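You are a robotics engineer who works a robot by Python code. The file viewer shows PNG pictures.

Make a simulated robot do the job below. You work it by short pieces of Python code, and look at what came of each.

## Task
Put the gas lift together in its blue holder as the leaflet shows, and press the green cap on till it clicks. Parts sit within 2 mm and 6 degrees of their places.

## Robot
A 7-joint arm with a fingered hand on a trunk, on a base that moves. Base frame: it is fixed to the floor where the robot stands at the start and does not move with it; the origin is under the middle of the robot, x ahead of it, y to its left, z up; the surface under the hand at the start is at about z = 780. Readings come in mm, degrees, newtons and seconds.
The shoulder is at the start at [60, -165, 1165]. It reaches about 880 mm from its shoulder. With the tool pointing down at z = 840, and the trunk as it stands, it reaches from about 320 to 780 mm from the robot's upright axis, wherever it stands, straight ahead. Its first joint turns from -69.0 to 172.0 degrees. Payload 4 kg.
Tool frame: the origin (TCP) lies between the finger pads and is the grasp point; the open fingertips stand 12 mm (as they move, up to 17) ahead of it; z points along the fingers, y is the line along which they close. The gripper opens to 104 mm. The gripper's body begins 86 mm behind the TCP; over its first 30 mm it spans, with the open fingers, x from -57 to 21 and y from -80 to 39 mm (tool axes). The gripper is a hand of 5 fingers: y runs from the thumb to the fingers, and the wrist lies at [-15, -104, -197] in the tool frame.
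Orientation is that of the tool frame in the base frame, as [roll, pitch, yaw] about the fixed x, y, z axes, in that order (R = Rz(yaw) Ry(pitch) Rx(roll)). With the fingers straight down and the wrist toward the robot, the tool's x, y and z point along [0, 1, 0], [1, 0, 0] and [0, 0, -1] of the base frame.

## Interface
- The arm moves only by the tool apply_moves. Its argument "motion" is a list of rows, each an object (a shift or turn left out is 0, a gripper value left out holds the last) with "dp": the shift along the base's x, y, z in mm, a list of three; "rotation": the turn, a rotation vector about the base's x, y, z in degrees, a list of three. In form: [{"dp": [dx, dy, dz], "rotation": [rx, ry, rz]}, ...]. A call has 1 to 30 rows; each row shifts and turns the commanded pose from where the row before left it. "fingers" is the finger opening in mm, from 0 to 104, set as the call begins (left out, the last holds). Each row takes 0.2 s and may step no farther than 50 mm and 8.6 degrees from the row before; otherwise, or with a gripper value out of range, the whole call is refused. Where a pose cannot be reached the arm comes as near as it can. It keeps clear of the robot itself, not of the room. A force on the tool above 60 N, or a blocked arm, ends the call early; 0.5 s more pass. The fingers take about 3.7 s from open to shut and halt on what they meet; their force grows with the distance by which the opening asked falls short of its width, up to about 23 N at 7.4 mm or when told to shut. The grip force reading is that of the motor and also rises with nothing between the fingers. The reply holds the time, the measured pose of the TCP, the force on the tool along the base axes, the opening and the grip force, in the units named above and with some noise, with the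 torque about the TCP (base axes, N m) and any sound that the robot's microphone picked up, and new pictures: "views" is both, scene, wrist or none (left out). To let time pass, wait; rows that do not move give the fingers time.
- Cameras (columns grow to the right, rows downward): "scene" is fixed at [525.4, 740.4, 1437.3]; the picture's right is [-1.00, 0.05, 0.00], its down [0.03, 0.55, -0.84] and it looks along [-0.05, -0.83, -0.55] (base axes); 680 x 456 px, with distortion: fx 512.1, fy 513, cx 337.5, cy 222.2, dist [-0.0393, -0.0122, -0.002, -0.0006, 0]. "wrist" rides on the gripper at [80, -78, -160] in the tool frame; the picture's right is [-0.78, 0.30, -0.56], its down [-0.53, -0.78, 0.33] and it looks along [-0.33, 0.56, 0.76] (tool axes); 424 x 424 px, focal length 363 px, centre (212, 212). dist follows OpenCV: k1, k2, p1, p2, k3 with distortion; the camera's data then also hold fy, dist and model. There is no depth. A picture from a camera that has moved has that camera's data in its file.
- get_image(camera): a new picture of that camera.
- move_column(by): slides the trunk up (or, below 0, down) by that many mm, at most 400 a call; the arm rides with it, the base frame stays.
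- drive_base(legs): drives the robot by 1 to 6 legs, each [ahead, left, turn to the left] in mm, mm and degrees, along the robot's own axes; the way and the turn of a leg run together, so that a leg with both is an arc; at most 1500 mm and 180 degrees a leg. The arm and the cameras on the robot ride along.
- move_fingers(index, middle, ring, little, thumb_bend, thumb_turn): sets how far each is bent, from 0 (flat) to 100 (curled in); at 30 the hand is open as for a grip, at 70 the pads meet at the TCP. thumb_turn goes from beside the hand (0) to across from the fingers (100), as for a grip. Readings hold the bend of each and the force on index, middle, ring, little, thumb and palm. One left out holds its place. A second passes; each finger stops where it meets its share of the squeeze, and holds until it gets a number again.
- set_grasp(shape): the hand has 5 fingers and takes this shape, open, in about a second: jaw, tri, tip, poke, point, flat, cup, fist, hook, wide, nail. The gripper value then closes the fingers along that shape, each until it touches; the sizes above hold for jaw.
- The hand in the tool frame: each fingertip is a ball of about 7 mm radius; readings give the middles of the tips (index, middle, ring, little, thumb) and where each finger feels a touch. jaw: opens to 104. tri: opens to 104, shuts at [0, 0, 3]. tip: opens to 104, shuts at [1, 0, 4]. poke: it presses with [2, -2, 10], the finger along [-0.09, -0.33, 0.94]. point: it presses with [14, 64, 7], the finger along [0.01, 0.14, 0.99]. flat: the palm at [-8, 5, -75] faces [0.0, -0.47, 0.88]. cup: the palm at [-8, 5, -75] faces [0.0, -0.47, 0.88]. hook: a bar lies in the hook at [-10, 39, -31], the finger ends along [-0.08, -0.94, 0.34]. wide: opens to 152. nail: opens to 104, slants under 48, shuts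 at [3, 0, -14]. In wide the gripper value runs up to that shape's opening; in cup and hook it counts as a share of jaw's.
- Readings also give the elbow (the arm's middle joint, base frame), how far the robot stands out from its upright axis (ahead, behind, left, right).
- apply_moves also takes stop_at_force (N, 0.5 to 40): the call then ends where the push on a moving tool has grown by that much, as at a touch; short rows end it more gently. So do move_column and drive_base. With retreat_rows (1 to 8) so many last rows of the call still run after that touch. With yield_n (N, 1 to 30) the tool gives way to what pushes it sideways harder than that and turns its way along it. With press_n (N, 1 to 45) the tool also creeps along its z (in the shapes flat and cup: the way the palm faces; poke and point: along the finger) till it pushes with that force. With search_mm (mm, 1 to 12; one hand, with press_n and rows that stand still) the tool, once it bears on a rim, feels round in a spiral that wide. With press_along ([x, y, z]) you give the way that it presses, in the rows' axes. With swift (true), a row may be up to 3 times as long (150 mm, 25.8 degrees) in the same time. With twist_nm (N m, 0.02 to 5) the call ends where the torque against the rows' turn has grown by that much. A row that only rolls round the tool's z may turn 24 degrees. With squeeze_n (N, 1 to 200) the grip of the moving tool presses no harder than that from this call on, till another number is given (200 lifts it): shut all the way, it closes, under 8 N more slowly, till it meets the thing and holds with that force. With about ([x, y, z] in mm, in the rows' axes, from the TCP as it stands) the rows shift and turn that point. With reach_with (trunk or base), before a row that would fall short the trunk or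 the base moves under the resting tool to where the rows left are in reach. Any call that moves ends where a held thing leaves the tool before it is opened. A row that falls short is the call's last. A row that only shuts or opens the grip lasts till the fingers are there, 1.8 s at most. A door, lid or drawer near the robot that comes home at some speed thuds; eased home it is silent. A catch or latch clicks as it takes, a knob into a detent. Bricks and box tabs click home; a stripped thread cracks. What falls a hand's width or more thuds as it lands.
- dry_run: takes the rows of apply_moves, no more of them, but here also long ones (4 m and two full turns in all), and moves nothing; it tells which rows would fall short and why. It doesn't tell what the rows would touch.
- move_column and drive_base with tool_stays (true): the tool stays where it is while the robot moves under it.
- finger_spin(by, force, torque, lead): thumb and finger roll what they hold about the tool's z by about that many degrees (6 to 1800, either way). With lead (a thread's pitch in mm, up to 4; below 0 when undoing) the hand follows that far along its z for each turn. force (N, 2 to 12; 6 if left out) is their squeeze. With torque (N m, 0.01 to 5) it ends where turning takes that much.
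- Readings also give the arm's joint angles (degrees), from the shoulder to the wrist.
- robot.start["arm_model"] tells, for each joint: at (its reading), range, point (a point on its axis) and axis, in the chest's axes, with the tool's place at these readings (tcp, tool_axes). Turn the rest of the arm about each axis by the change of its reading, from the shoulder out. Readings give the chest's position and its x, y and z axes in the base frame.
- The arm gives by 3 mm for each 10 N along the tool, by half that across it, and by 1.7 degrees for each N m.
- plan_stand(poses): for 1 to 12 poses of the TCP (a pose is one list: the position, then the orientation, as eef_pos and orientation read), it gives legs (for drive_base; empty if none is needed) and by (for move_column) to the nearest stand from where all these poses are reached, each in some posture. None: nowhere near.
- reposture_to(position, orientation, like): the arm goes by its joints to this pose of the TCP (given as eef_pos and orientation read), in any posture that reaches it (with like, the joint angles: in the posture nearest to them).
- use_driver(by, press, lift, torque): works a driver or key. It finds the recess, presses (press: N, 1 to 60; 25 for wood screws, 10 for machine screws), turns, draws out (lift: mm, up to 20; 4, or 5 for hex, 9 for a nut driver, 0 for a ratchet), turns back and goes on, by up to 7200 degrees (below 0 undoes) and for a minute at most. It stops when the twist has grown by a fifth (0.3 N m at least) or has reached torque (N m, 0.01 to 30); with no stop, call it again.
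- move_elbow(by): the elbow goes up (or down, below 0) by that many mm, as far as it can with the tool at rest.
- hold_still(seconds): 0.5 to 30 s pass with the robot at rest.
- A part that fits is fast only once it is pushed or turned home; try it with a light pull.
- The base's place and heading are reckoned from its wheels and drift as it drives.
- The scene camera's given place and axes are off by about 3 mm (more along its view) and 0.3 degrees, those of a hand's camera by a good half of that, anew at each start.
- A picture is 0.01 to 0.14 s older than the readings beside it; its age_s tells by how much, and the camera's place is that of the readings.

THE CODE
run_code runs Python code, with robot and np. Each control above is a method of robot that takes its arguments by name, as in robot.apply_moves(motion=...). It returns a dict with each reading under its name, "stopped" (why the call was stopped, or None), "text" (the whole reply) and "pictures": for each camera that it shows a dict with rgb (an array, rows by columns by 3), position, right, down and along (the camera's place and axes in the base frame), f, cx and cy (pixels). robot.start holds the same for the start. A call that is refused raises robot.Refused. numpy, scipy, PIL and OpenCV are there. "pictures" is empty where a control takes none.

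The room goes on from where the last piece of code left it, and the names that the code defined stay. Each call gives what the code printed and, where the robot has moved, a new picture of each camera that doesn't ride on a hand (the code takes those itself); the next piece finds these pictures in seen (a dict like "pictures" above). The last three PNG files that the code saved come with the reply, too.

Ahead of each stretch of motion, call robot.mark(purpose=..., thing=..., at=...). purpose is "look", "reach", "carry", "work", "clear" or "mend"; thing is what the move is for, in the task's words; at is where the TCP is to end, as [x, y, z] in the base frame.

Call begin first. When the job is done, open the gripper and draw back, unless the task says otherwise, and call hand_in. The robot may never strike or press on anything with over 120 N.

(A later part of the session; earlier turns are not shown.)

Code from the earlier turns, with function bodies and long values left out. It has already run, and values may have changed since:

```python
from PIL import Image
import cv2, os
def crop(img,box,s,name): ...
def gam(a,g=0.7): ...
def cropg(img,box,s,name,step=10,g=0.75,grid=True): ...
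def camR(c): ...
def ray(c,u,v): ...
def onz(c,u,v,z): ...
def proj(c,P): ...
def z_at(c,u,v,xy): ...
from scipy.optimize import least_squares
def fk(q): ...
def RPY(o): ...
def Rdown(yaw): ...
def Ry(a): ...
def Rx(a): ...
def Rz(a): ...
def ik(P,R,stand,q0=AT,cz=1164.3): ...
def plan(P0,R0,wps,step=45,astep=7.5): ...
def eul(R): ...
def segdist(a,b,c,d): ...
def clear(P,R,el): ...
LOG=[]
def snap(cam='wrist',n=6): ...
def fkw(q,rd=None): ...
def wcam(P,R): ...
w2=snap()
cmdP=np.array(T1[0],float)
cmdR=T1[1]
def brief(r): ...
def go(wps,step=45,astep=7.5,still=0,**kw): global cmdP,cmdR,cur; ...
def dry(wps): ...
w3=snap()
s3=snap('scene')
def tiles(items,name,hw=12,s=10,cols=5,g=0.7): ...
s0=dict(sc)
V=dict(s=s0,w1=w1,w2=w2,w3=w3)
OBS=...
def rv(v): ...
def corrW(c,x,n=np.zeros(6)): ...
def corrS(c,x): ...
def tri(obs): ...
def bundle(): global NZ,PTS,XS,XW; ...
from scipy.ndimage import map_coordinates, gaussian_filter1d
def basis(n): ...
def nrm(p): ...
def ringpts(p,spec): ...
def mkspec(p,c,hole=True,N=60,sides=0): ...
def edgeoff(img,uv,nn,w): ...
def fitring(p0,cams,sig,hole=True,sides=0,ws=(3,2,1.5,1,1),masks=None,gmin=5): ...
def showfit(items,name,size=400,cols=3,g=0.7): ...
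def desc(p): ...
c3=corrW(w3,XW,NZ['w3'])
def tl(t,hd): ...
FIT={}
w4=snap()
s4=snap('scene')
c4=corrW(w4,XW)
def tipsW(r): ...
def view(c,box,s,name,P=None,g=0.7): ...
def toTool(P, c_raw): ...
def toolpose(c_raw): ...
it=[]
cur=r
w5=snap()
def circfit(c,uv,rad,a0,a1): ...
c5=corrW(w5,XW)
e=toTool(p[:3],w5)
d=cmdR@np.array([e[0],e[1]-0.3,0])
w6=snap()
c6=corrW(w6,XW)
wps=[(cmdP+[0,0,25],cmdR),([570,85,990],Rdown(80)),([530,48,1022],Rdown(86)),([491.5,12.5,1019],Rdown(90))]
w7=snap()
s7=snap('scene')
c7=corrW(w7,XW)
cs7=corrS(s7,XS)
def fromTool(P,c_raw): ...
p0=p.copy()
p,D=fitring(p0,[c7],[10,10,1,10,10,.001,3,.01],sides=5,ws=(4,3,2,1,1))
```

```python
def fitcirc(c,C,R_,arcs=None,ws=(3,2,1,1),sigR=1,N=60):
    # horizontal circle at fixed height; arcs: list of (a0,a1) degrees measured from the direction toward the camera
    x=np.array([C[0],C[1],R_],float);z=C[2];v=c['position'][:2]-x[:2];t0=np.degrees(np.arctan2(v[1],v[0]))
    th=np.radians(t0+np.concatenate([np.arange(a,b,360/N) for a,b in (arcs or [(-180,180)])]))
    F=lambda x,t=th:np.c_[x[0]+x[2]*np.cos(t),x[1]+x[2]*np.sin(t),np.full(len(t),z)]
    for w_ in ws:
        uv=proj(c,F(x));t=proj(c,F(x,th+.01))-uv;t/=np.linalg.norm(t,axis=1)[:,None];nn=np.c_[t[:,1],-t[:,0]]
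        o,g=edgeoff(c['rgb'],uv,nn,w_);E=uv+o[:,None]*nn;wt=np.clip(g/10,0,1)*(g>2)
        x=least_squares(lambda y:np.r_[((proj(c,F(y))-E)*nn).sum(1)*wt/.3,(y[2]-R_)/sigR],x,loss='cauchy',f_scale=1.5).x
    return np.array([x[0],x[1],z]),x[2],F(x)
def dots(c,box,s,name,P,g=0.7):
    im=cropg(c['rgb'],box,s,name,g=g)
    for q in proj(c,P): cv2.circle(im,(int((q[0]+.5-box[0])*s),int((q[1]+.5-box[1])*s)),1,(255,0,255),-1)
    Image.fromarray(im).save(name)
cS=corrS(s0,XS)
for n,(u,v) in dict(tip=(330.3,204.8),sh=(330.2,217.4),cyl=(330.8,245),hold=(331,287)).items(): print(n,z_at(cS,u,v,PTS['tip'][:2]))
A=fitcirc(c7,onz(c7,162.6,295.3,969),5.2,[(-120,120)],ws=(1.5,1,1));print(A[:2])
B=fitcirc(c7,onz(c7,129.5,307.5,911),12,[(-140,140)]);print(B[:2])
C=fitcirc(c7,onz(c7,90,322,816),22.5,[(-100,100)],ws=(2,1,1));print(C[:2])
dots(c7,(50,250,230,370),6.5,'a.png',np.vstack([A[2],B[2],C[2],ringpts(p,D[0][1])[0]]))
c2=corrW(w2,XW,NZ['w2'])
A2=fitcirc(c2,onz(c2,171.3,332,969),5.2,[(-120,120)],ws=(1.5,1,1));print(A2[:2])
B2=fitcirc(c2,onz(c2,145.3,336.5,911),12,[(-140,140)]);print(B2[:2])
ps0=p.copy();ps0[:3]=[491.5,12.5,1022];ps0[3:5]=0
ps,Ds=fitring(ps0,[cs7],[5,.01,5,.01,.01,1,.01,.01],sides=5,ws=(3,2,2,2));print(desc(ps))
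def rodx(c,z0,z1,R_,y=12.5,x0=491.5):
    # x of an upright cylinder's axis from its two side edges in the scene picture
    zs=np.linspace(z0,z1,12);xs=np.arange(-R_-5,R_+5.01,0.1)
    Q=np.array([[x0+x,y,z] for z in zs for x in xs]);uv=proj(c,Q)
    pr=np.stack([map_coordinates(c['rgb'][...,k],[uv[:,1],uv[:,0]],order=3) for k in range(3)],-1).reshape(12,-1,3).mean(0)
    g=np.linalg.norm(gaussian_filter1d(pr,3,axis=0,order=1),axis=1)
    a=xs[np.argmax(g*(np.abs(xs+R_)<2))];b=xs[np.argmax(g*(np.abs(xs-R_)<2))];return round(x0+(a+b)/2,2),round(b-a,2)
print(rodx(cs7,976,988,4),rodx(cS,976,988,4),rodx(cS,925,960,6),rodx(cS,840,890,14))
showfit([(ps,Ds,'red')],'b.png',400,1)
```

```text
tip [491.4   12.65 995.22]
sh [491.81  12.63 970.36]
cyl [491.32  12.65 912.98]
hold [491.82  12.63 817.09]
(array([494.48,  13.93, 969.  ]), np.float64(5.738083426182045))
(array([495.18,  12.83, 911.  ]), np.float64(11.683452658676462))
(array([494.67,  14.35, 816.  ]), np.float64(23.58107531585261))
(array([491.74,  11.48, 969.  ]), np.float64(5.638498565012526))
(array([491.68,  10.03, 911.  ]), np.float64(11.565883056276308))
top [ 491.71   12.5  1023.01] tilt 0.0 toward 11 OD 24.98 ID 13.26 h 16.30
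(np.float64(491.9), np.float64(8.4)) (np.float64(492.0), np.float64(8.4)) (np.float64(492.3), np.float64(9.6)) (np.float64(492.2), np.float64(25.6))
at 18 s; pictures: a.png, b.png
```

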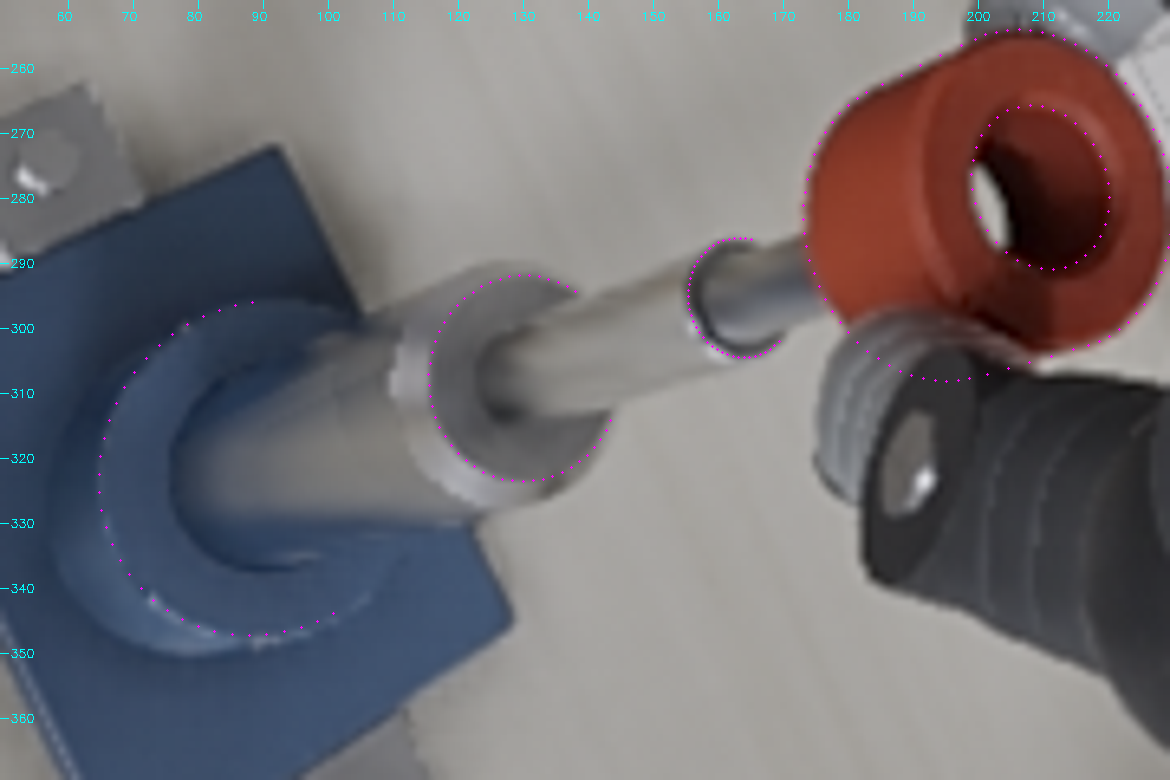

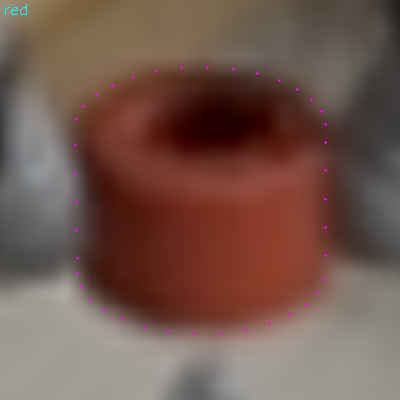

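```python
robot.mark(purpose='carry',thing='red buffer',at=[491.5,12.8,964])
r=go([([491.5,12.8,964],cmdR)],step=6,stop_at_force=5)
w8=snap();s8=snap('scene');print(toolpose(w8)[0])
view(corrW(w8,XW),(100,220,290,380),5,'a.png')
view(corrS(s8,XS),(290,180,370,280),8,'b.png')
```

```text
{'time': 20.3, 'stopped': None, 'eef_pos': [491.7, 12.0, 964.2], 'orientation': [-179.9, -0.2, 89.9], 'force': [0.4, 0.5, -0.5], 'moment': [0.01, -0.01, 0.02], 'finger_gap': 20.3, 'finger_force': 10.8, 'finger forces': [9.4, 0.0, 0.0, 0.0, 9.5, 0.1], 'joint angles': [91.9, 65.2, -92.7, 109.0, 84.1, -52.4, 10.5], 'elbow': [66.7, -26.6, 1169.7]} tips [-0.3, 14.9, 4.3] [0.1, -18.6, 2.4]
  >> touch: [[0.8, 10.4, 3.6], -, -, -, [-0.3, -14.6, 1.4]]
  >> joints allow a turn about the tool's z of: [160.0, -170.0]
[492.91  14.05 963.38]
at 20 s; pictures: scene, a.png, b.png
```

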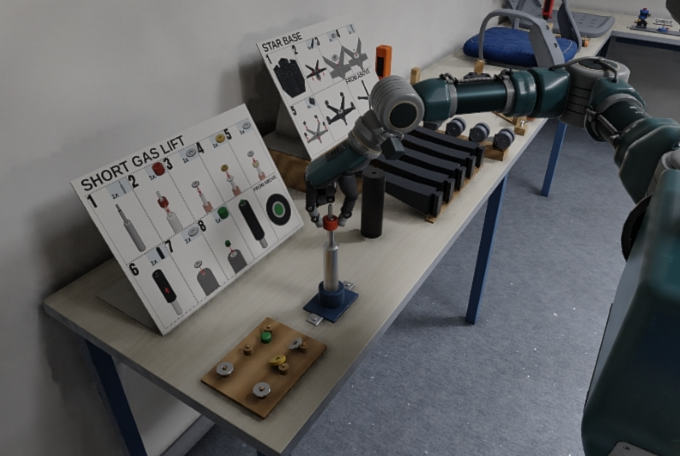

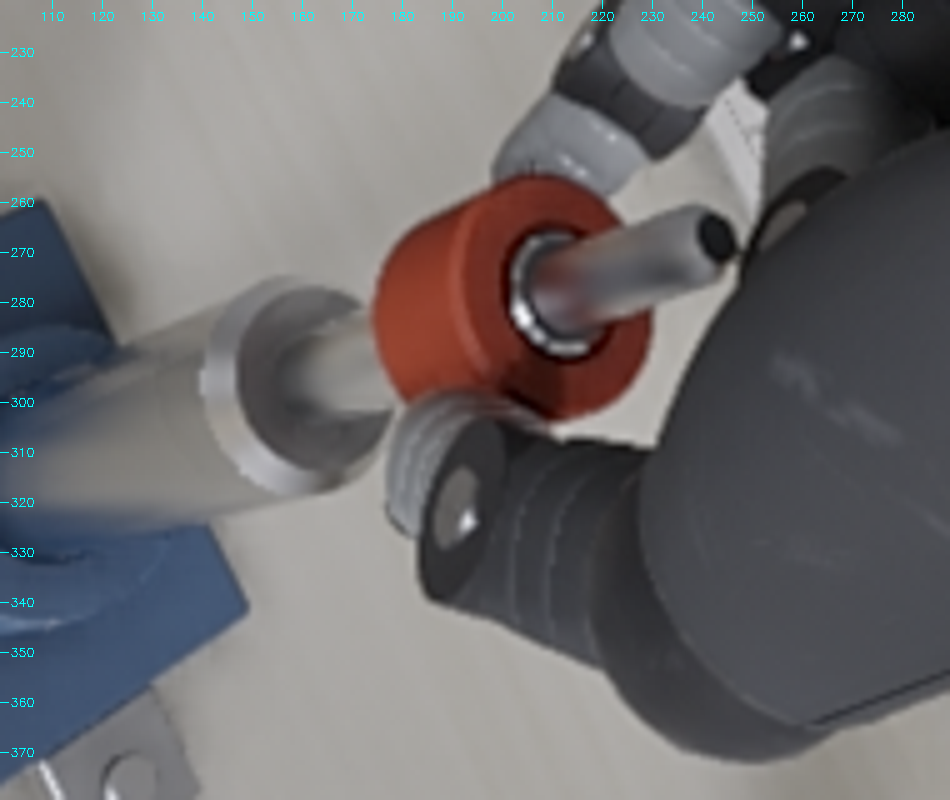

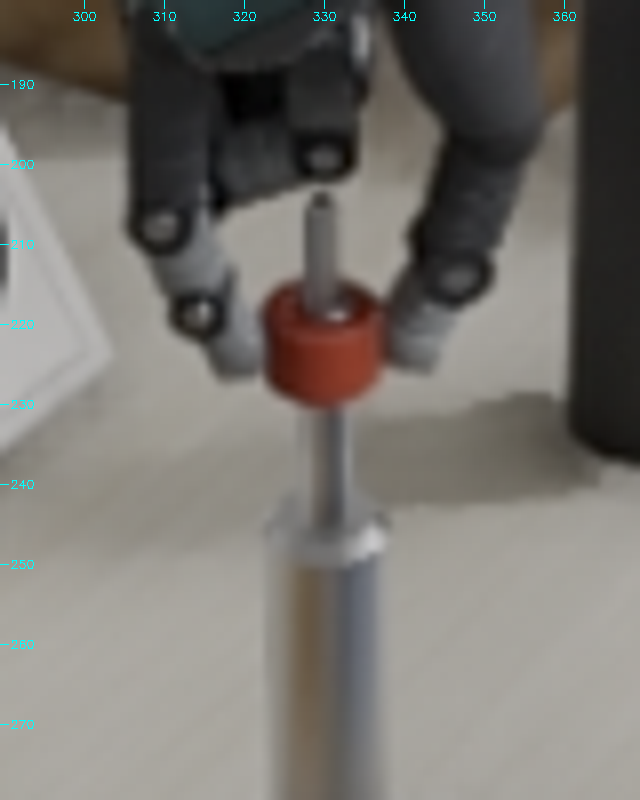

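```python
robot.mark(purpose='clear',thing='red buffer',at=[491.5,12.8,964])
r=go([(cmdP,cmdR)],fingers=38)
s9=snap('scene');view(corrS(s9,XS),(290,180,370,280),6,'b.png')
w9=snap();view(corrW(w9,XW),(100,220,290,380),5,'a.png')
```

```text
{'time': 21.9, 'stopped': None, 'eef_pos': [492.0, 12.0, 964.3], 'orientation': [-179.9, -0.2, 89.9], 'force': [0.8, -0.5, -0.3], 'moment': [0.04, 0.01, -0.02], 'finger_gap': 37.8, 'finger_force': 0.1, 'finger forces': [0.0, 0.0, 0.0, 0.0, 0.1, 0.1], 'joint angles': [91.9, 65.2, -92.6, 109.0, 84.1, -52.4, 10.5], 'elbow': [69.7, -23.5, 1168.1]} tips [-0.1, 26.6, 4.4] [0.5, -26.9, 2.9]
  >> mean force: [-0.21, 0.18, 0.01]
  >> joints allow a turn about the tool's z of: [160.0, -170.0]
at 22 s; pictures: scene, b.png, a.png
```

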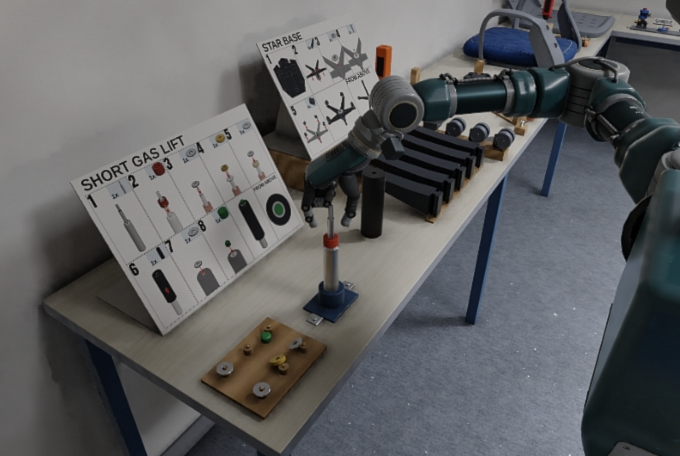

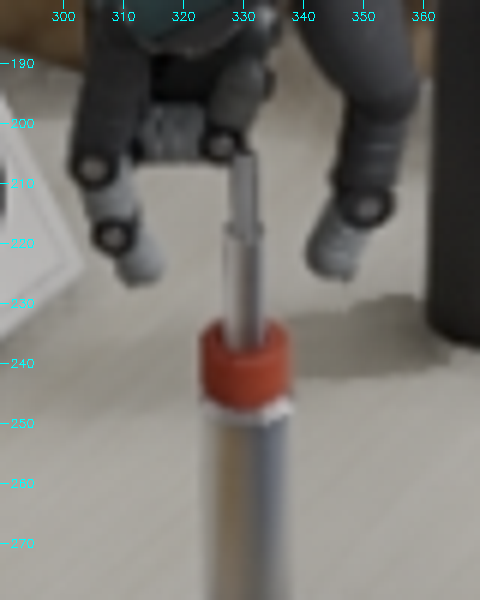

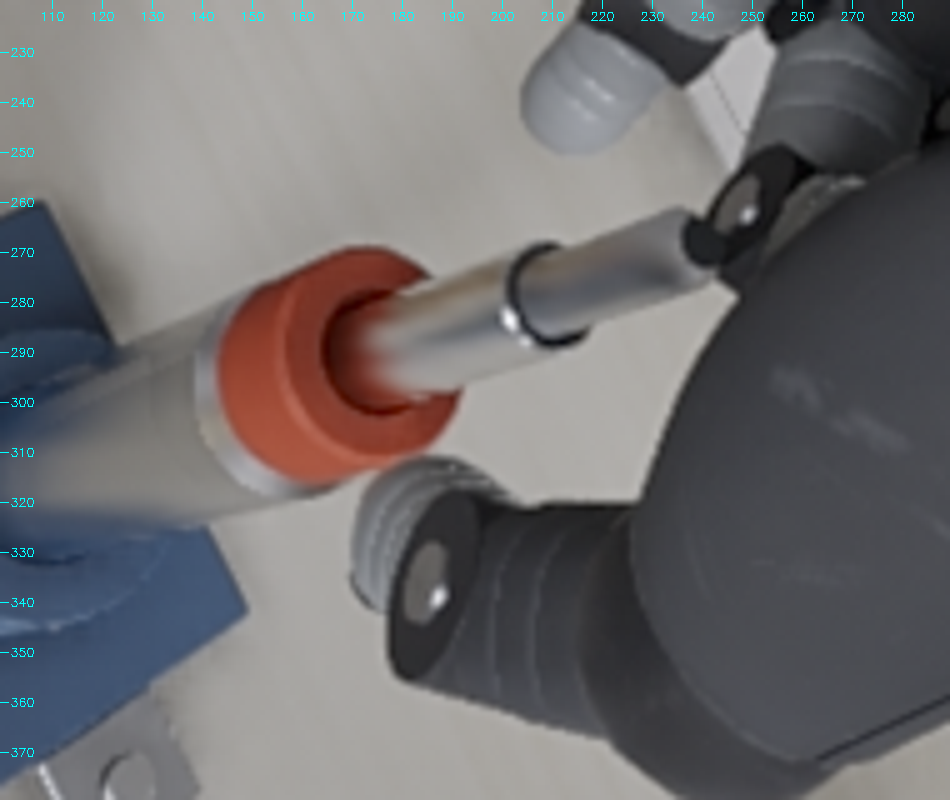

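```python
robot.mark(purpose='reach',thing='first washer',at=[668,181,815])
wps=[([491.5,13.5,1016],Rdown(90)),([535,52,1016],Rdown(85)),([590,105,970],Rdown(78)),([660,174,850],Rdown(71)),([668,181,815],Rdown(70))]
dry(wps)
r=go(wps,step=40)
wa=snap();sa=snap('scene');print(toolpose(wa)[0])
ca=corrW(wa,XW);csa=corrS(sa,XS)
p,D=fitring([*PTS['wA'],0,0,13,4.45,1.5],[ca],[10,10,10,.01,.01,.001,3,3],ws=(6,5,4,3,2,1,1));print(desc(p),toTool(p[:3],wa))
dots(ca,(140,210,260,360),7,'a.png',ringpts(p,D[0][1])[0])
view(csa,(190,335,260,395),12,'b.png',tipsW(r))
```

```text
every row is in reach
fingertips at the last pose, as now bent (base frame): [[693.0, 171.0, 811.0], [662.0, 174.0, 863.0], [653.0, 159.0, 870.0], [648.0, 148.0, 878.0], [643.0, 189.0, 812.0]]
{'time': 25.4, 'stopped': None, 'eef_pos': [667.1, 181.6, 815.7], 'orientation': [-179.8, 0.1, 69.9], 'force': [-0.4, 0.0, -0.5], 'moment': [0.0, 0.01, -0.02], 'finger_gap': 37.8, 'finger_force': 0.1, 'finger forces': [0.0, 0.0, 0.0, 0.0, 0.0, 0.0], 'joint angles': [78.7, 22.6, -100.6, 92.0, 42.8, -58.7, 70.6], 'elbow': [302.1, 42.7, 1100.9]} tips [-0.1, 26.6, 4.4] [0.5, -26.9, 2.9]
  >> joints allow a turn about the tool's z of: [130.0, -40.0]
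[669.39 181.61 816.19]
top [668.05 183.32 804.3 ] tilt 0.0 toward -102 OD 26.00 ID 8.97 h 1.17 [ 1.18 -1.82 11.88]
at 25 s; pictures: scene, a.png, b.png
```

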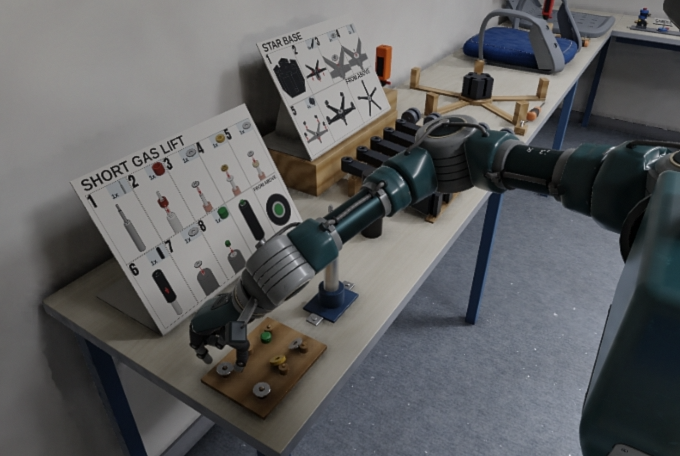

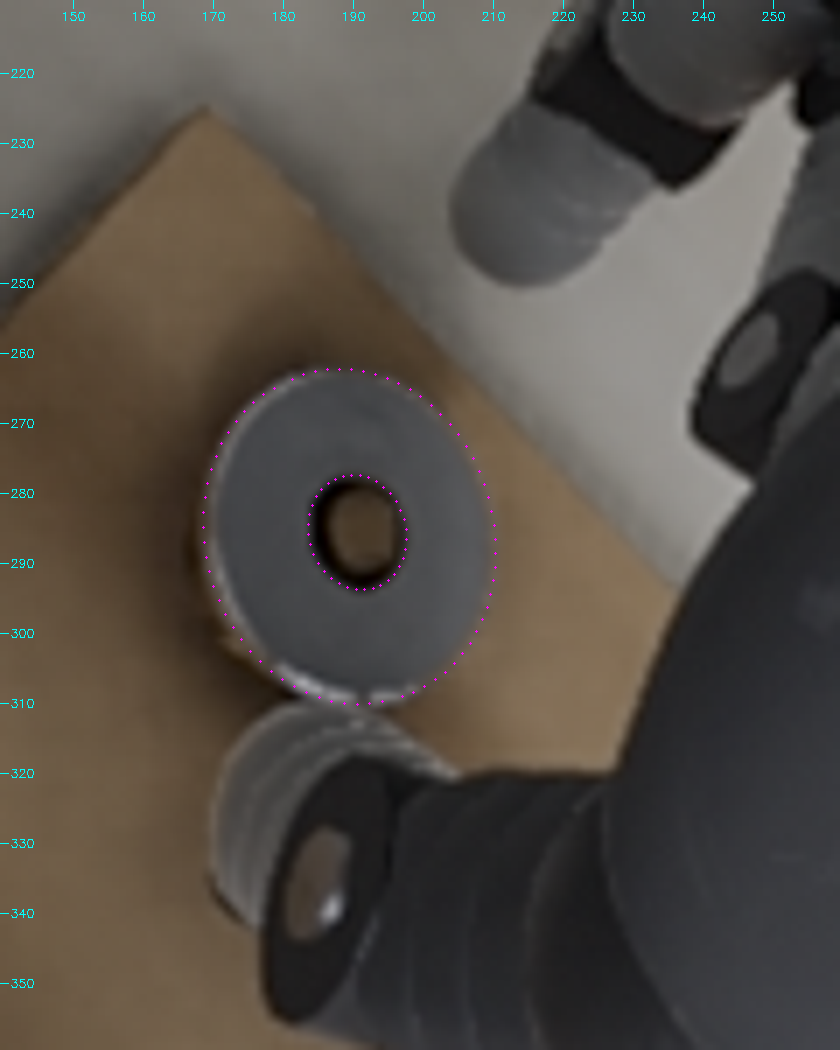

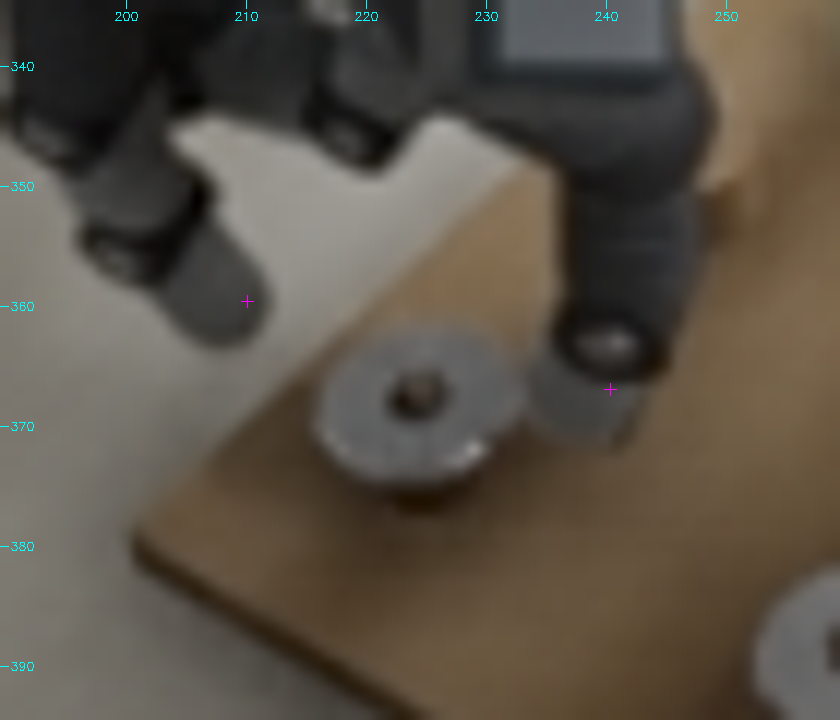

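```python
robot.mark(purpose='reach',thing='first washer',at=[667.3,182,803.5])
r=go([([667.3,182,803.5],cmdR)],step=12)
wb=snap();cb=corrW(wb,XW)
p,D=fitring([*p[:3],0,0,13.15,4.45,1.2],[cb],[10,10,10,.01,.01,.001,3,3],ws=(4,3,2,1,1));e=toTool(p[:3],wb);print(desc(p),e,toolpose(wb)[0])
if abs(e[0]+.5)<2 and abs(e[1])<2.5 and 0<e[2]<4.2:
    r=go([(cmdP,cmdR)],fingers=0,squeeze_n=9)
    wb=snap();cb=corrW(wb,XW)
    p,D=fitring(p,[cb],[10,10,10,10,10,.001,3,.3],ws=(4,3,2,1,1));e=toTool(p[:3],wb);print(desc(p),e,toolpose(wb)[0])
dots(cb,(140,210,260,360),7,'a.png',ringpts(p,D[0][1])[0])
view(corrS(snap('scene'),XS),(190,335,260,395),12,'b.png')
```

```text
{'time': 26.1, 'stopped': None, 'eef_pos': [667.0, 181.4, 804.1], 'orientation': [-179.9, 0.1, 70.1], 'force': [0.4, -0.3, -0.1], 'moment': [-0.01, -0.04, -0.01], 'finger_gap': 37.8, 'finger_force': 0.0, 'finger forces': [0.0, 0.0, 0.0, 0.1, 0.1, 0.0], 'joint angles': [77.3, 22.4, -100.9, 91.5, 41.2, -58.1, 71.1], 'elbow': [302.8, 38.7, 1092.0]} tips [-0.1, 26.6, 4.4] [0.5, -26.9, 2.9]
  >> joints allow a turn about the tool's z of: [130.0, -40.0]
top [668.33 180.37 799.81] tilt 0.0 toward -87 OD 26.30 ID 9.24 h 2.13 [-1.45  1.83  3.82] [667.12 182.37 803.62]
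{'time': 27.8, 'stopped': None, 'eef_pos': [667.8, 180.6, 805.0], 'orientation': [-180.0, 0.2, 70.0], 'force': [1.2, -1.5, 0.5], 'moment': [0.0, -0.06, -0.05], 'finger_gap': 15.5, 'finger_force': 9.3, 'finger forces': [6.7, 0.0, 0.0, 0.0, 4.9, 0.0], 'joint angles': [77.4, 22.5, -100.8, 91.4, 41.3, -58.1, 71.1], 'elbow': [300.6, 40.2, 1091.3]} tips [0.9, 10.7, 4.5] [0.9, -14.1, 1.9]
  >> mean force: [0.27, -0.3, 0.08]
  >> touch: [[0.8, 7.5, 4.9], -, -, -, [0.2, -9.7, 3.6]]
  >> joints allow a turn about the tool's z of: [130.0, -40.0]
top [669.42 183.57 801.62] tilt 9.4 toward 4 OD 26.30 ID 11.95 h 2.82 [2.64 0.21 1.8 ] [668.32 181.16 803.44]
at 28 s; pictures: scene, a.png, b.png
```

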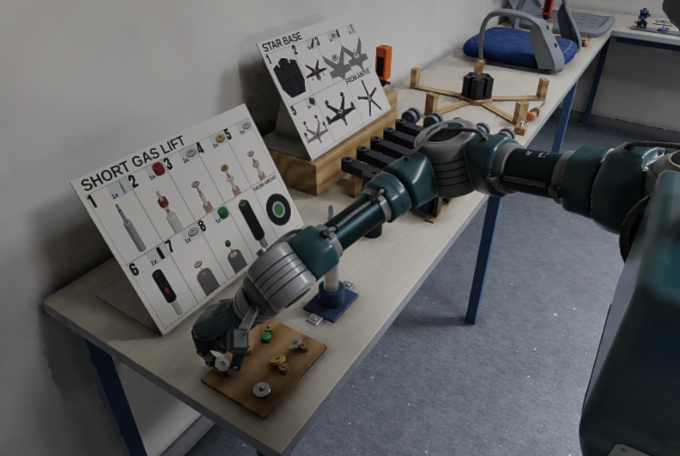

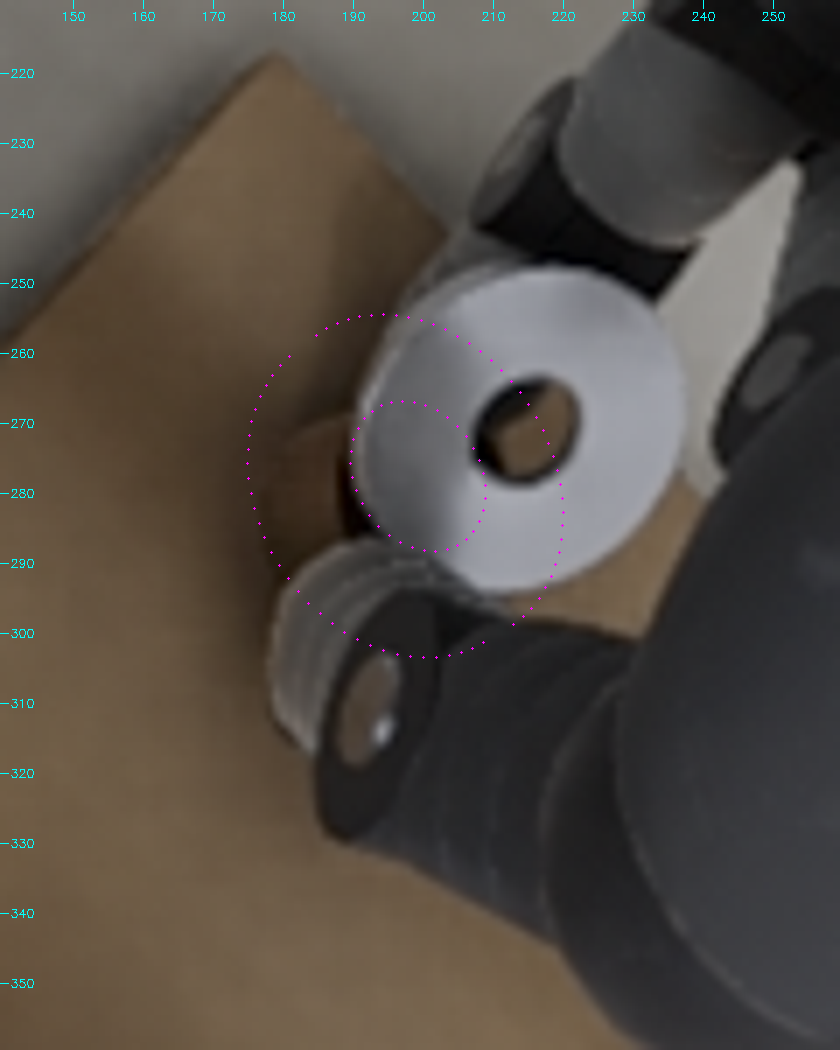

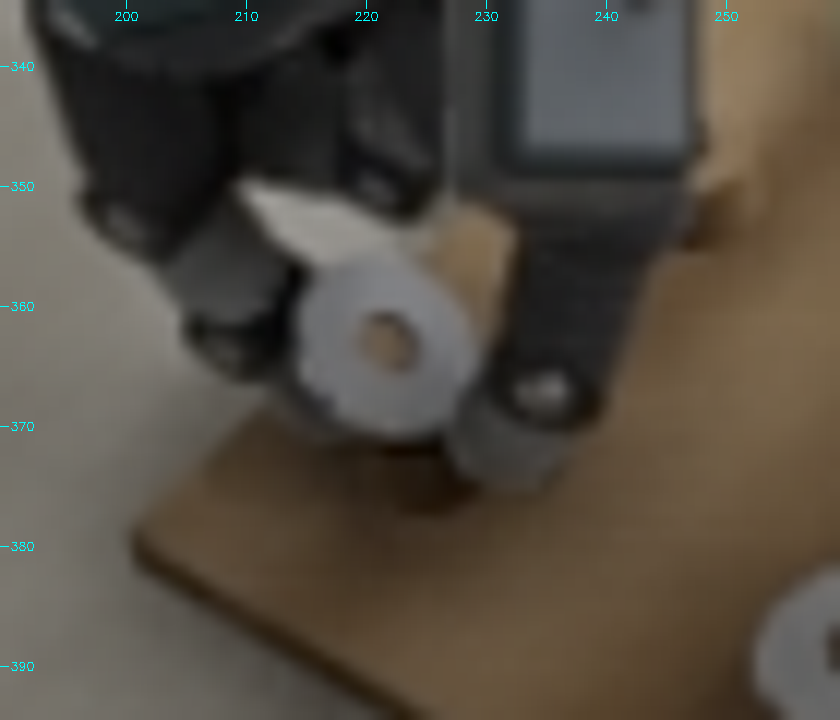

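```python
sb=snap('scene');csb=corrS(sb,XS)
P0=cb['position']+ray(cb,214.7,271)*190
best=None
for t in (tl(30,160),tl(35,140),tl(30,120),tl(50,90)):
    p,D=fitring([*P0,*t,13.1,4.5,2.2],[cb],[10,10,10,20,20,.001,1,1],ws=(6,5,4,3,2,1,1));print(desc(p),toTool(p[:3],wb),nrm(p)@toolpose(wb)[1])
    if best is None: best=(p,D)
p,D=best
dots(cb,(160,220,260,330),10,'a.png',ringpts(p,D[0][1])[0],g=0.5)
view(csb,(200,345,245,385),20,'b.png',g=0.5)
for n,uv,R_ in (('bearpost',(68,343),8),('cappost',(180,303),6.5)):
    print(n,fitcirc(c3,onz(c3,*uv,798),R_,[(60,300)],ws=(2,1,1))[:2])
print(cur['text'])
```

```text
top [672.68 177.   806.51] tilt 36.6 toward 169 OD 26.20 ID 9.07 h 2.64 [-2.43  5.51 -3.07] [-0.1  -0.59 -0.8 ]
top [672.69 176.99 806.5 ] tilt 36.6 toward 169 OD 26.20 ID 9.07 h 2.64 [-2.43  5.52 -3.06] [-0.1  -0.59 -0.8 ]
top [672.69 176.99 806.49] tilt 36.6 toward 169 OD 26.20 ID 9.07 h 2.64 [-2.43  5.52 -3.06] [-0.1  -0.59 -0.8 ]
top [670.81 181.14 812.22] tilt 49.4 toward 84 OD 26.20 ID 8.35 h -4.84 [ 0.8   2.32 -8.79] [ 0.73 -0.18 -0.65]
bearpost (array([575.92, 182.02, 798.  ]), np.float64(8.22544980064565))
cappost (array([607.44,  92.75, 798.  ]), np.float64(5.777775784632026))
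time: 27.8
eef_pos: [667.8, 180.6, 805.0]
orientation: [-180.0, 0.2, 70.0]
force: [1.2, -1.5, 0.5]
mean force: [0.27, -0.3, 0.08]
moment: [0.0, -0.06, -0.05]
finger_gap: 15.5
finger_force: 9.3
shape: tip
bend: [67.0, 96.0, 98.0, 100.0, 63.0, 100.0]
finger forces: [6.7, 0.0, 0.0, 0.0, 4.9, 0.0]
fingertips: [[0.9, 10.7, 4.5], [-8.5, -3.7, -52.3], [-25.3, -7.5, -59.9], [-34.9, -7.9, -67.5], [0.9, -14.1, 1.9]]
touch: [[0.8, 7.5, 4.9], -, -, -, [0.2, -9.7, 3.6]]
joint angles: [77.4, 22.5, -100.8, 91.4, 41.3, -58.1, 71.1]
elbow: [300.6, 40.2, 1091.3]
joints allow a turn about the tool's z of: [130.0, -40.0]
trunk travel left (down, up): [-660.0, 250.0]
robot x, y, heading: [161.3, 483.6, -35.6]
stands out: [634.0, 240.0, 240.0, 347.0]
chest position: [162.1, 478.8, 1165.7]
chest axes: [[0.8131, -0.5821, -0.0032], [0.5821, 0.8131, 0.0016], [0.0017, -0.0032, 1.0]]
at 28 s; pictures: a.png, b.png
```

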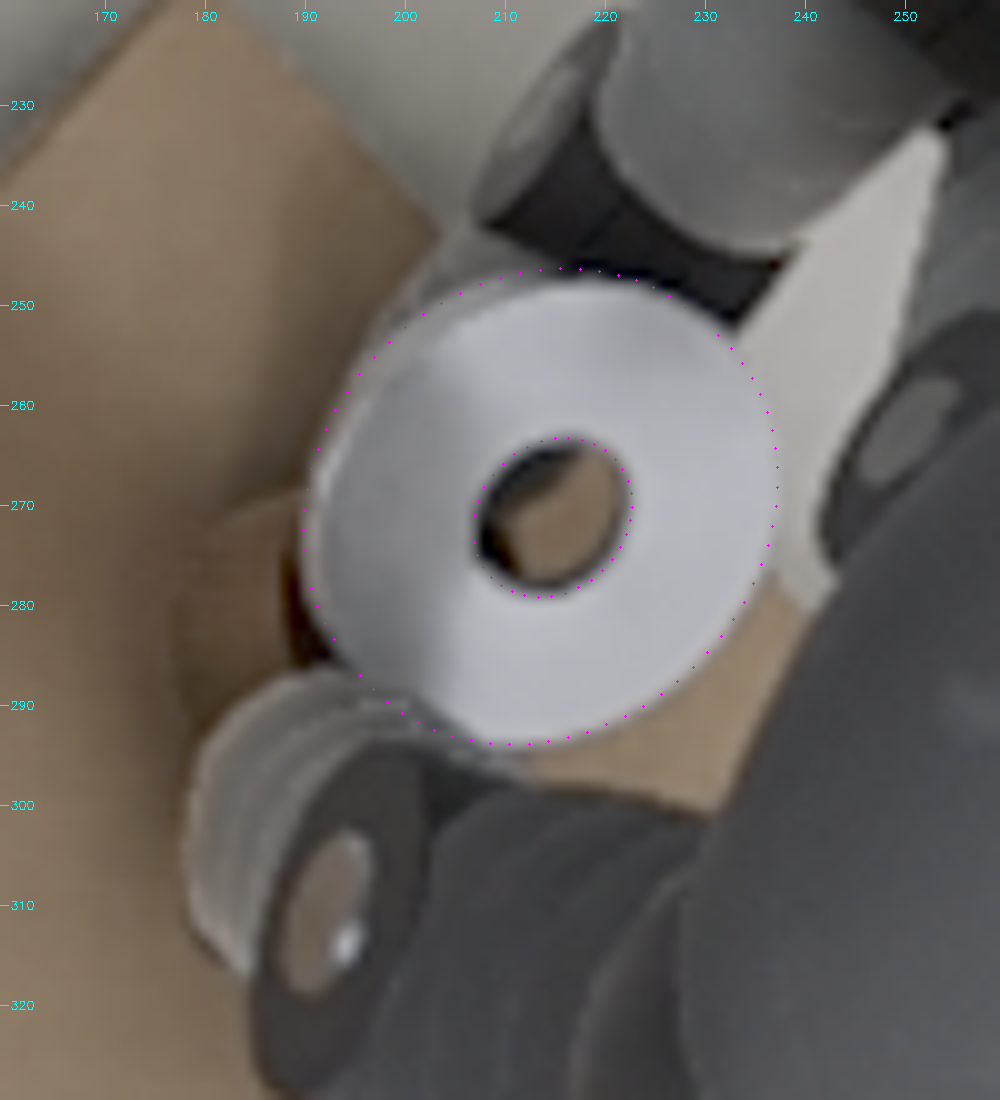

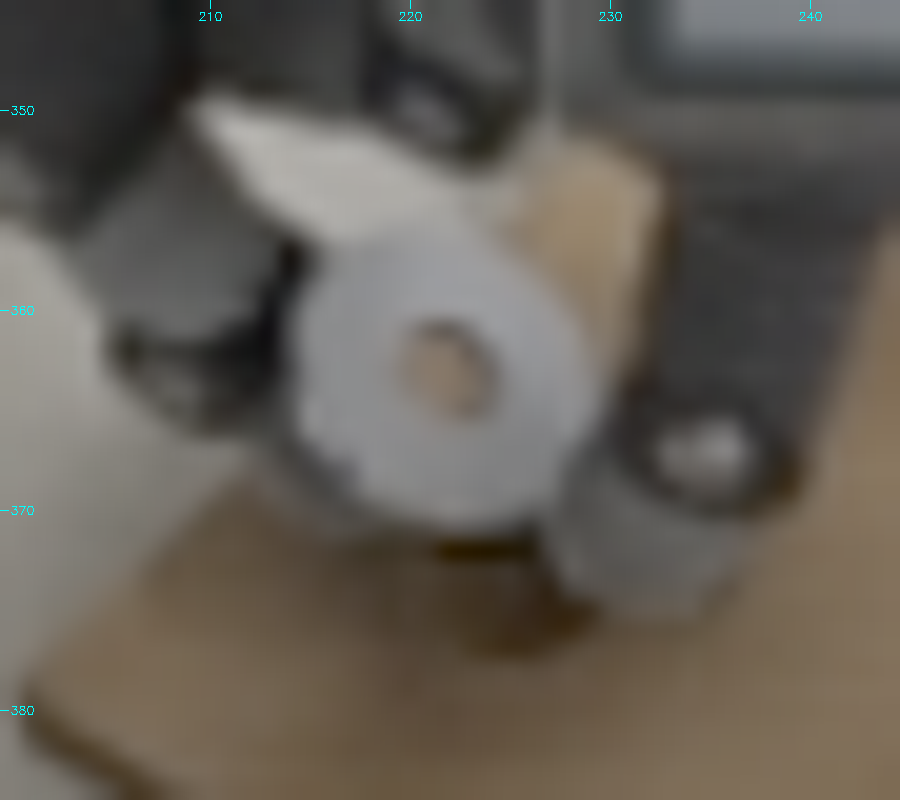

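```python
robot.mark(purpose='mend',thing='first washer',at=list(cmdP))
r=go([(cmdP,cmdR)],fingers=27)
def look(box=(150,215,270,345),s=7,sbox=None,ss=14,g=0.6):
    global W,C,SC
    W=snap();C=corrW(W,XW);SC=corrS(snap('scene'),XS)
    view(C,box,s,'a.png',g=g)
    if sbox is None:
        q=proj(SC,cur['eef_pos'])[0];sbox=(int(q[0])-30,int(q[1])-25,int(q[0])+30,int(q[1])+30)
    view(SC,sbox,ss,'b.png',g=g)
look()
```

```text
{'time': 29.3, 'stopped': None, 'eef_pos': [666.7, 182.5, 803.5], 'orientation': [-179.9, 0.2, 70.0], 'force': [0.2, 0.7, 0.4], 'moment': [0.01, -0.02, -0.01], 'finger_gap': 27.7, 'finger_force': 0.0, 'finger forces': [0.1, 0.0, 0.0, 0.0, 0.1, 0.0], 'joint angles': [77.4, 22.4, -100.8, 91.4, 41.3, -58.1, 71.1], 'elbow': [302.8, 42.0, 1090.9]} tips [0.9, 20.1, 4.0] [-0.3, -20.7, 3.7]
  >> mean force: [0.67, -0.52, 0.09]
  >> joints allow a turn about the tool's z of: [130.0, -40.0]
at 29 s; pictures: scene, a.png, b.png
```

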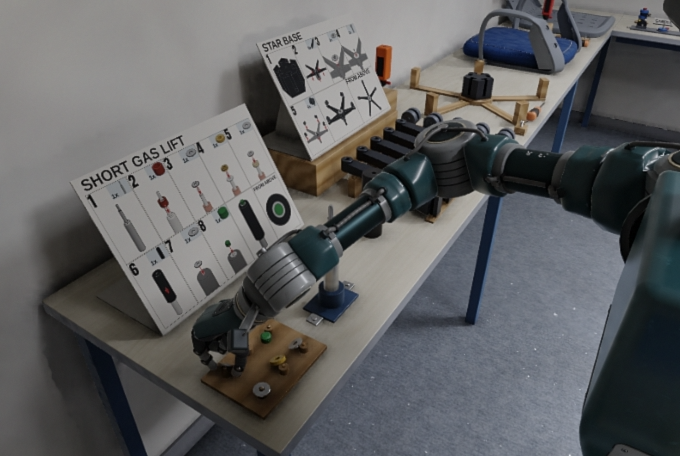

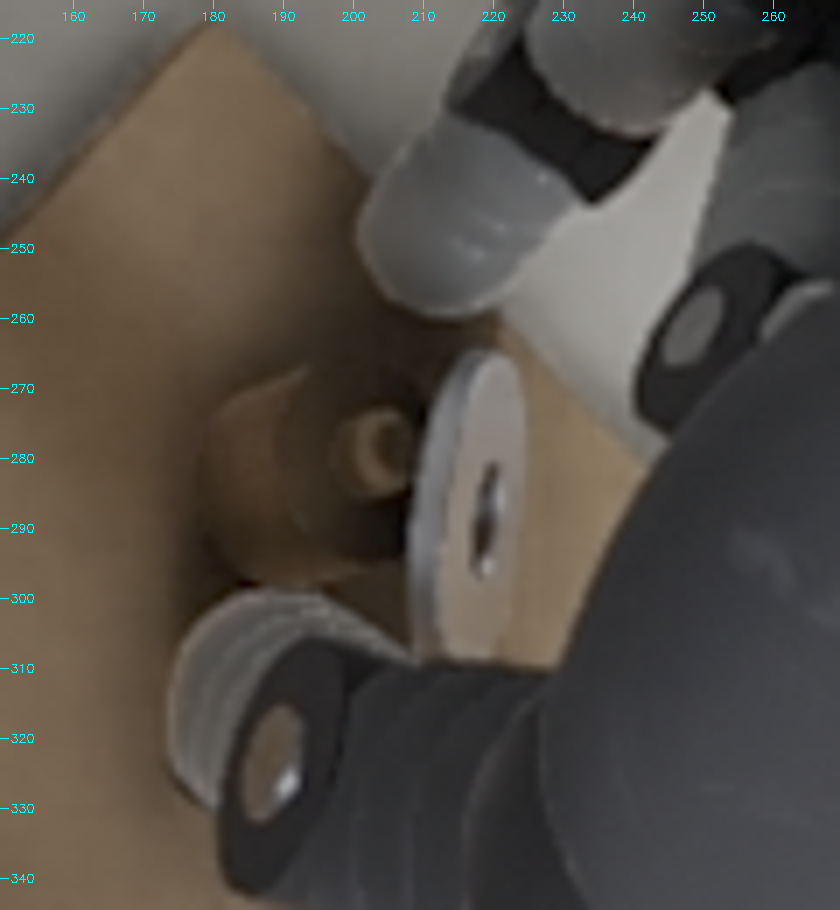

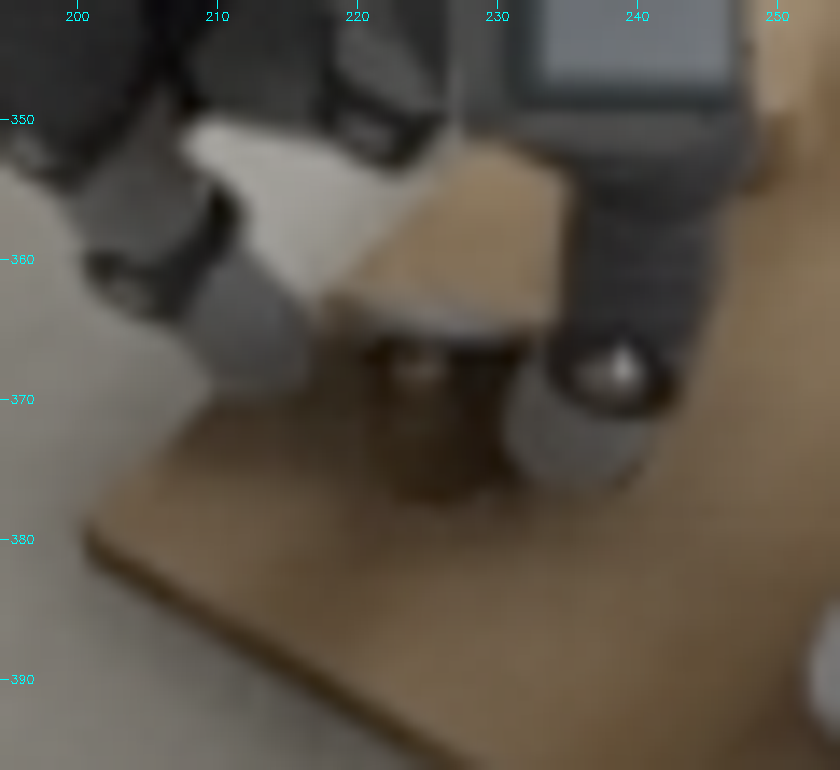

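```python
wc_=W;cc_=C;sc_=SC
P0=C['position']+ray(C,219.3,288.7)*203
for t in (tl(45,-110),tl(40,-105)):
    p,D=fitring([*P0,*t,13,4.5,2.5],[C],[10,10,10,20,20,.001,1,1],ws=(3,2,1,1),masks=[lambda uv,P,sp:uv[:,1]<307]);print(desc(p),toTool(p[:3],W),nrm(p)@toolpose(W)[1])
pA=p
dots(C,(165,230,245,330),10,'a.png',ringpts(p,D[0][1])[0],g=0.45)
view(C,(0,0,424,424),2.4,'b.png',[PTS[n] for n in ('b4','wB','bear','L1','wA')],g=0.5)
a=circfit(C,(212,247.5),11.5,40,200);b=circfit(SC,(212.5,366),4,-10,140);print(a,b)
P=tri([(C,a[:2]),(SC,b[:2])]);print(P,toTool(P,W),toolpose(W)[0])
```

```text
top [666.71 167.2  795.33] tilt 43.9 toward -104 OD 26.00 ID 8.34 h 2.40 [-14.12   3.68   8.19] [-0.69  0.07 -0.72]
top [666.64 167.35 795.53] tilt 44.0 toward -104 OD 26.00 ID 8.34 h 2.40 [-14.     3.57   7.99] [-0.69  0.07 -0.72]
[213.21 247.22  12.64] [212.69 365.99   4.07]
[690.68 170.44 794.07] [-2.87 25.1   9.34] [668.11 181.75 803.47]
at 29 s; pictures: a.png, b.png
```

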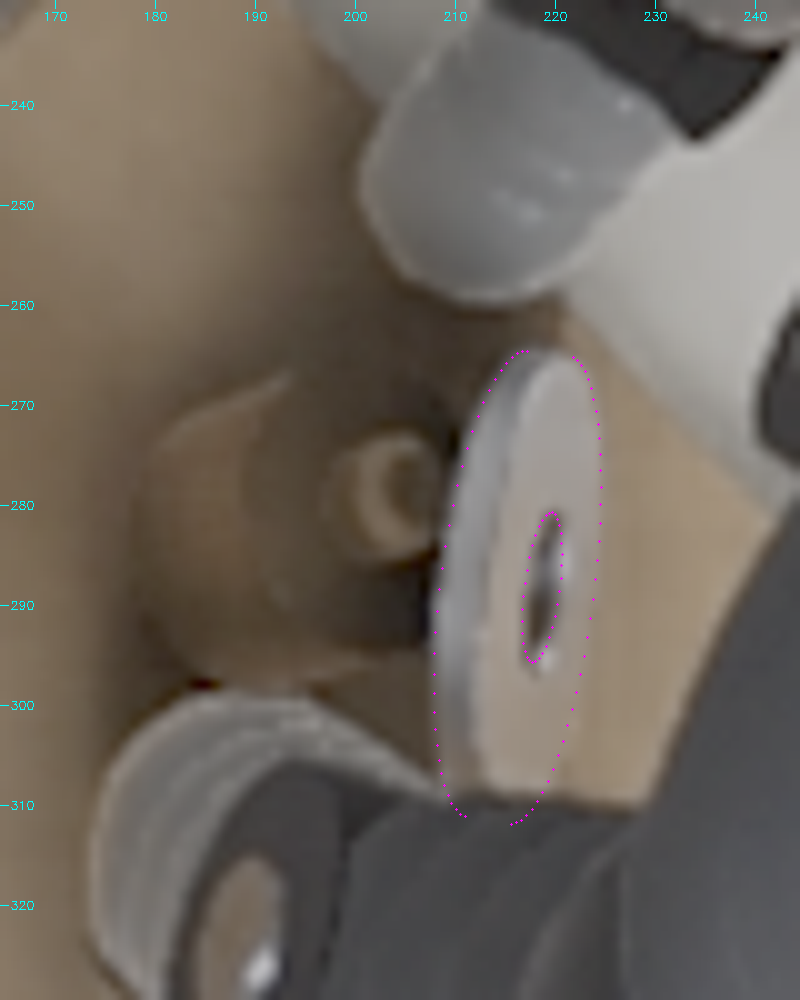

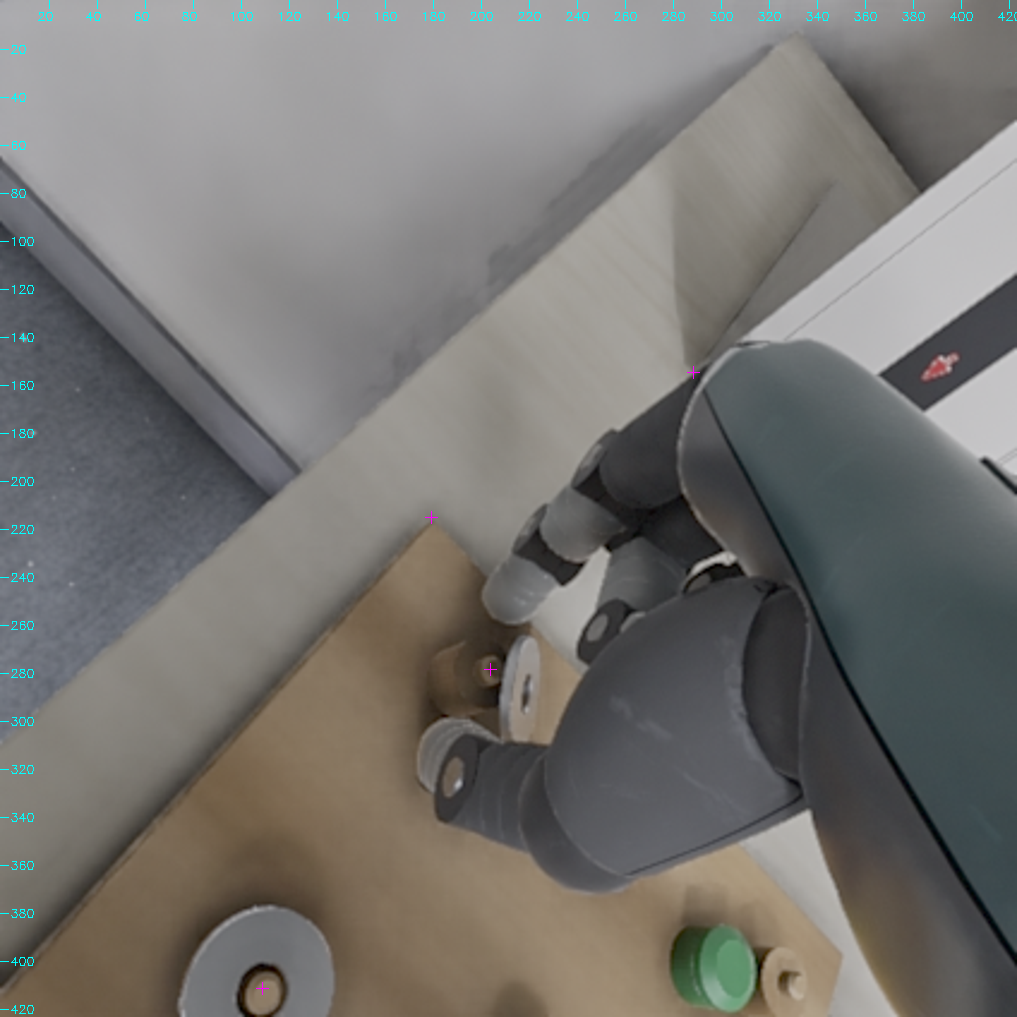

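```python
OFF=np.array([1.25,-1.8,-3.2])   # camera-measured tool coords -> finger-reading tool coords
def mid(p): return p[:3]-nrm(p)*p[7]/2
def tipsCam(r,W): return np.array([fromTool(np.array(r['fingertips'][i])-OFF,W) for i in (0,4)])
print(proj(C,tipsCam(cur,W)),circfit(C,(188.5,314),14.5,150,300))
d=cmdR@np.array([-12.2,2.3,2.0])
robot.mark(purpose='mend',thing='first washer',at=list(cmdP+d))
r=go([(cmdP+cmdR@np.array([-1,1.5,0]),Rdown(71)),(cmdP+d,Rdown(73.5))],step=6,fingers=34)
look()
def notThumb(uv,P,sp): return ~((uv[:,1]>312)|((uv[:,0]>228)&(uv[:,1]>262)))
p,D=fitring(pA,[C],[10,10,10,20,20,.001,1,.3],ws=(5,4,3,2,1,1),masks=[notThumb]);print(desc(p),toTool(mid(p),W)+OFF,nrm(p)@toolpose(W)[1])
print('tips off plane',(tipsCam(cur,W)-mid(p))@nrm(p),proj(C,tipsCam(cur,W)))
dots(C,(160,220,250,350),8,'a.png',np.vstack([ringpts(p,D[0][1])[0],tipsCam(cur,W)]),g=0.45)
```

```text
[[210.25 248.71]
 [189.04 315.7 ]] [189.47 315.05  16.34]
{'time': 31.1, 'stopped': None, 'eef_pos': [665.5, 169.2, 801.0], 'orientation': [179.8, -0.2, 73.5], 'force': [0.3, 0.5, -0.5], 'moment': [0.0, 0.01, 0.03], 'finger_gap': 34.5, 'finger_force': 0.1, 'finger forces': [0.0, 0.0, 0.0, 0.0, 0.0, 0.0], 'joint angles': [77.4, 24.5, -101.0, 90.7, 42.7, -53.6, 66.1], 'elbow': [292.0, 34.6, 1089.1]} tips [-0.7, 24.2, 3.9] [-0.2, -24.7, 3.0]
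  >> joints allow a turn about the tool's z of: [130.0, -30.0]
top [665.65 168.37 797.72] tilt 44.0 toward -104 OD 26.00 ID 8.02 h 2.41 [ 1.9  -3.1   1.19] [-0.69  0.03 -0.72]
tips off plane [ 0.79 -0.6 ] [[214.54 244.19]
 [187.   322.82]]
at 31 s; pictures: scene, b.png, a.png
```

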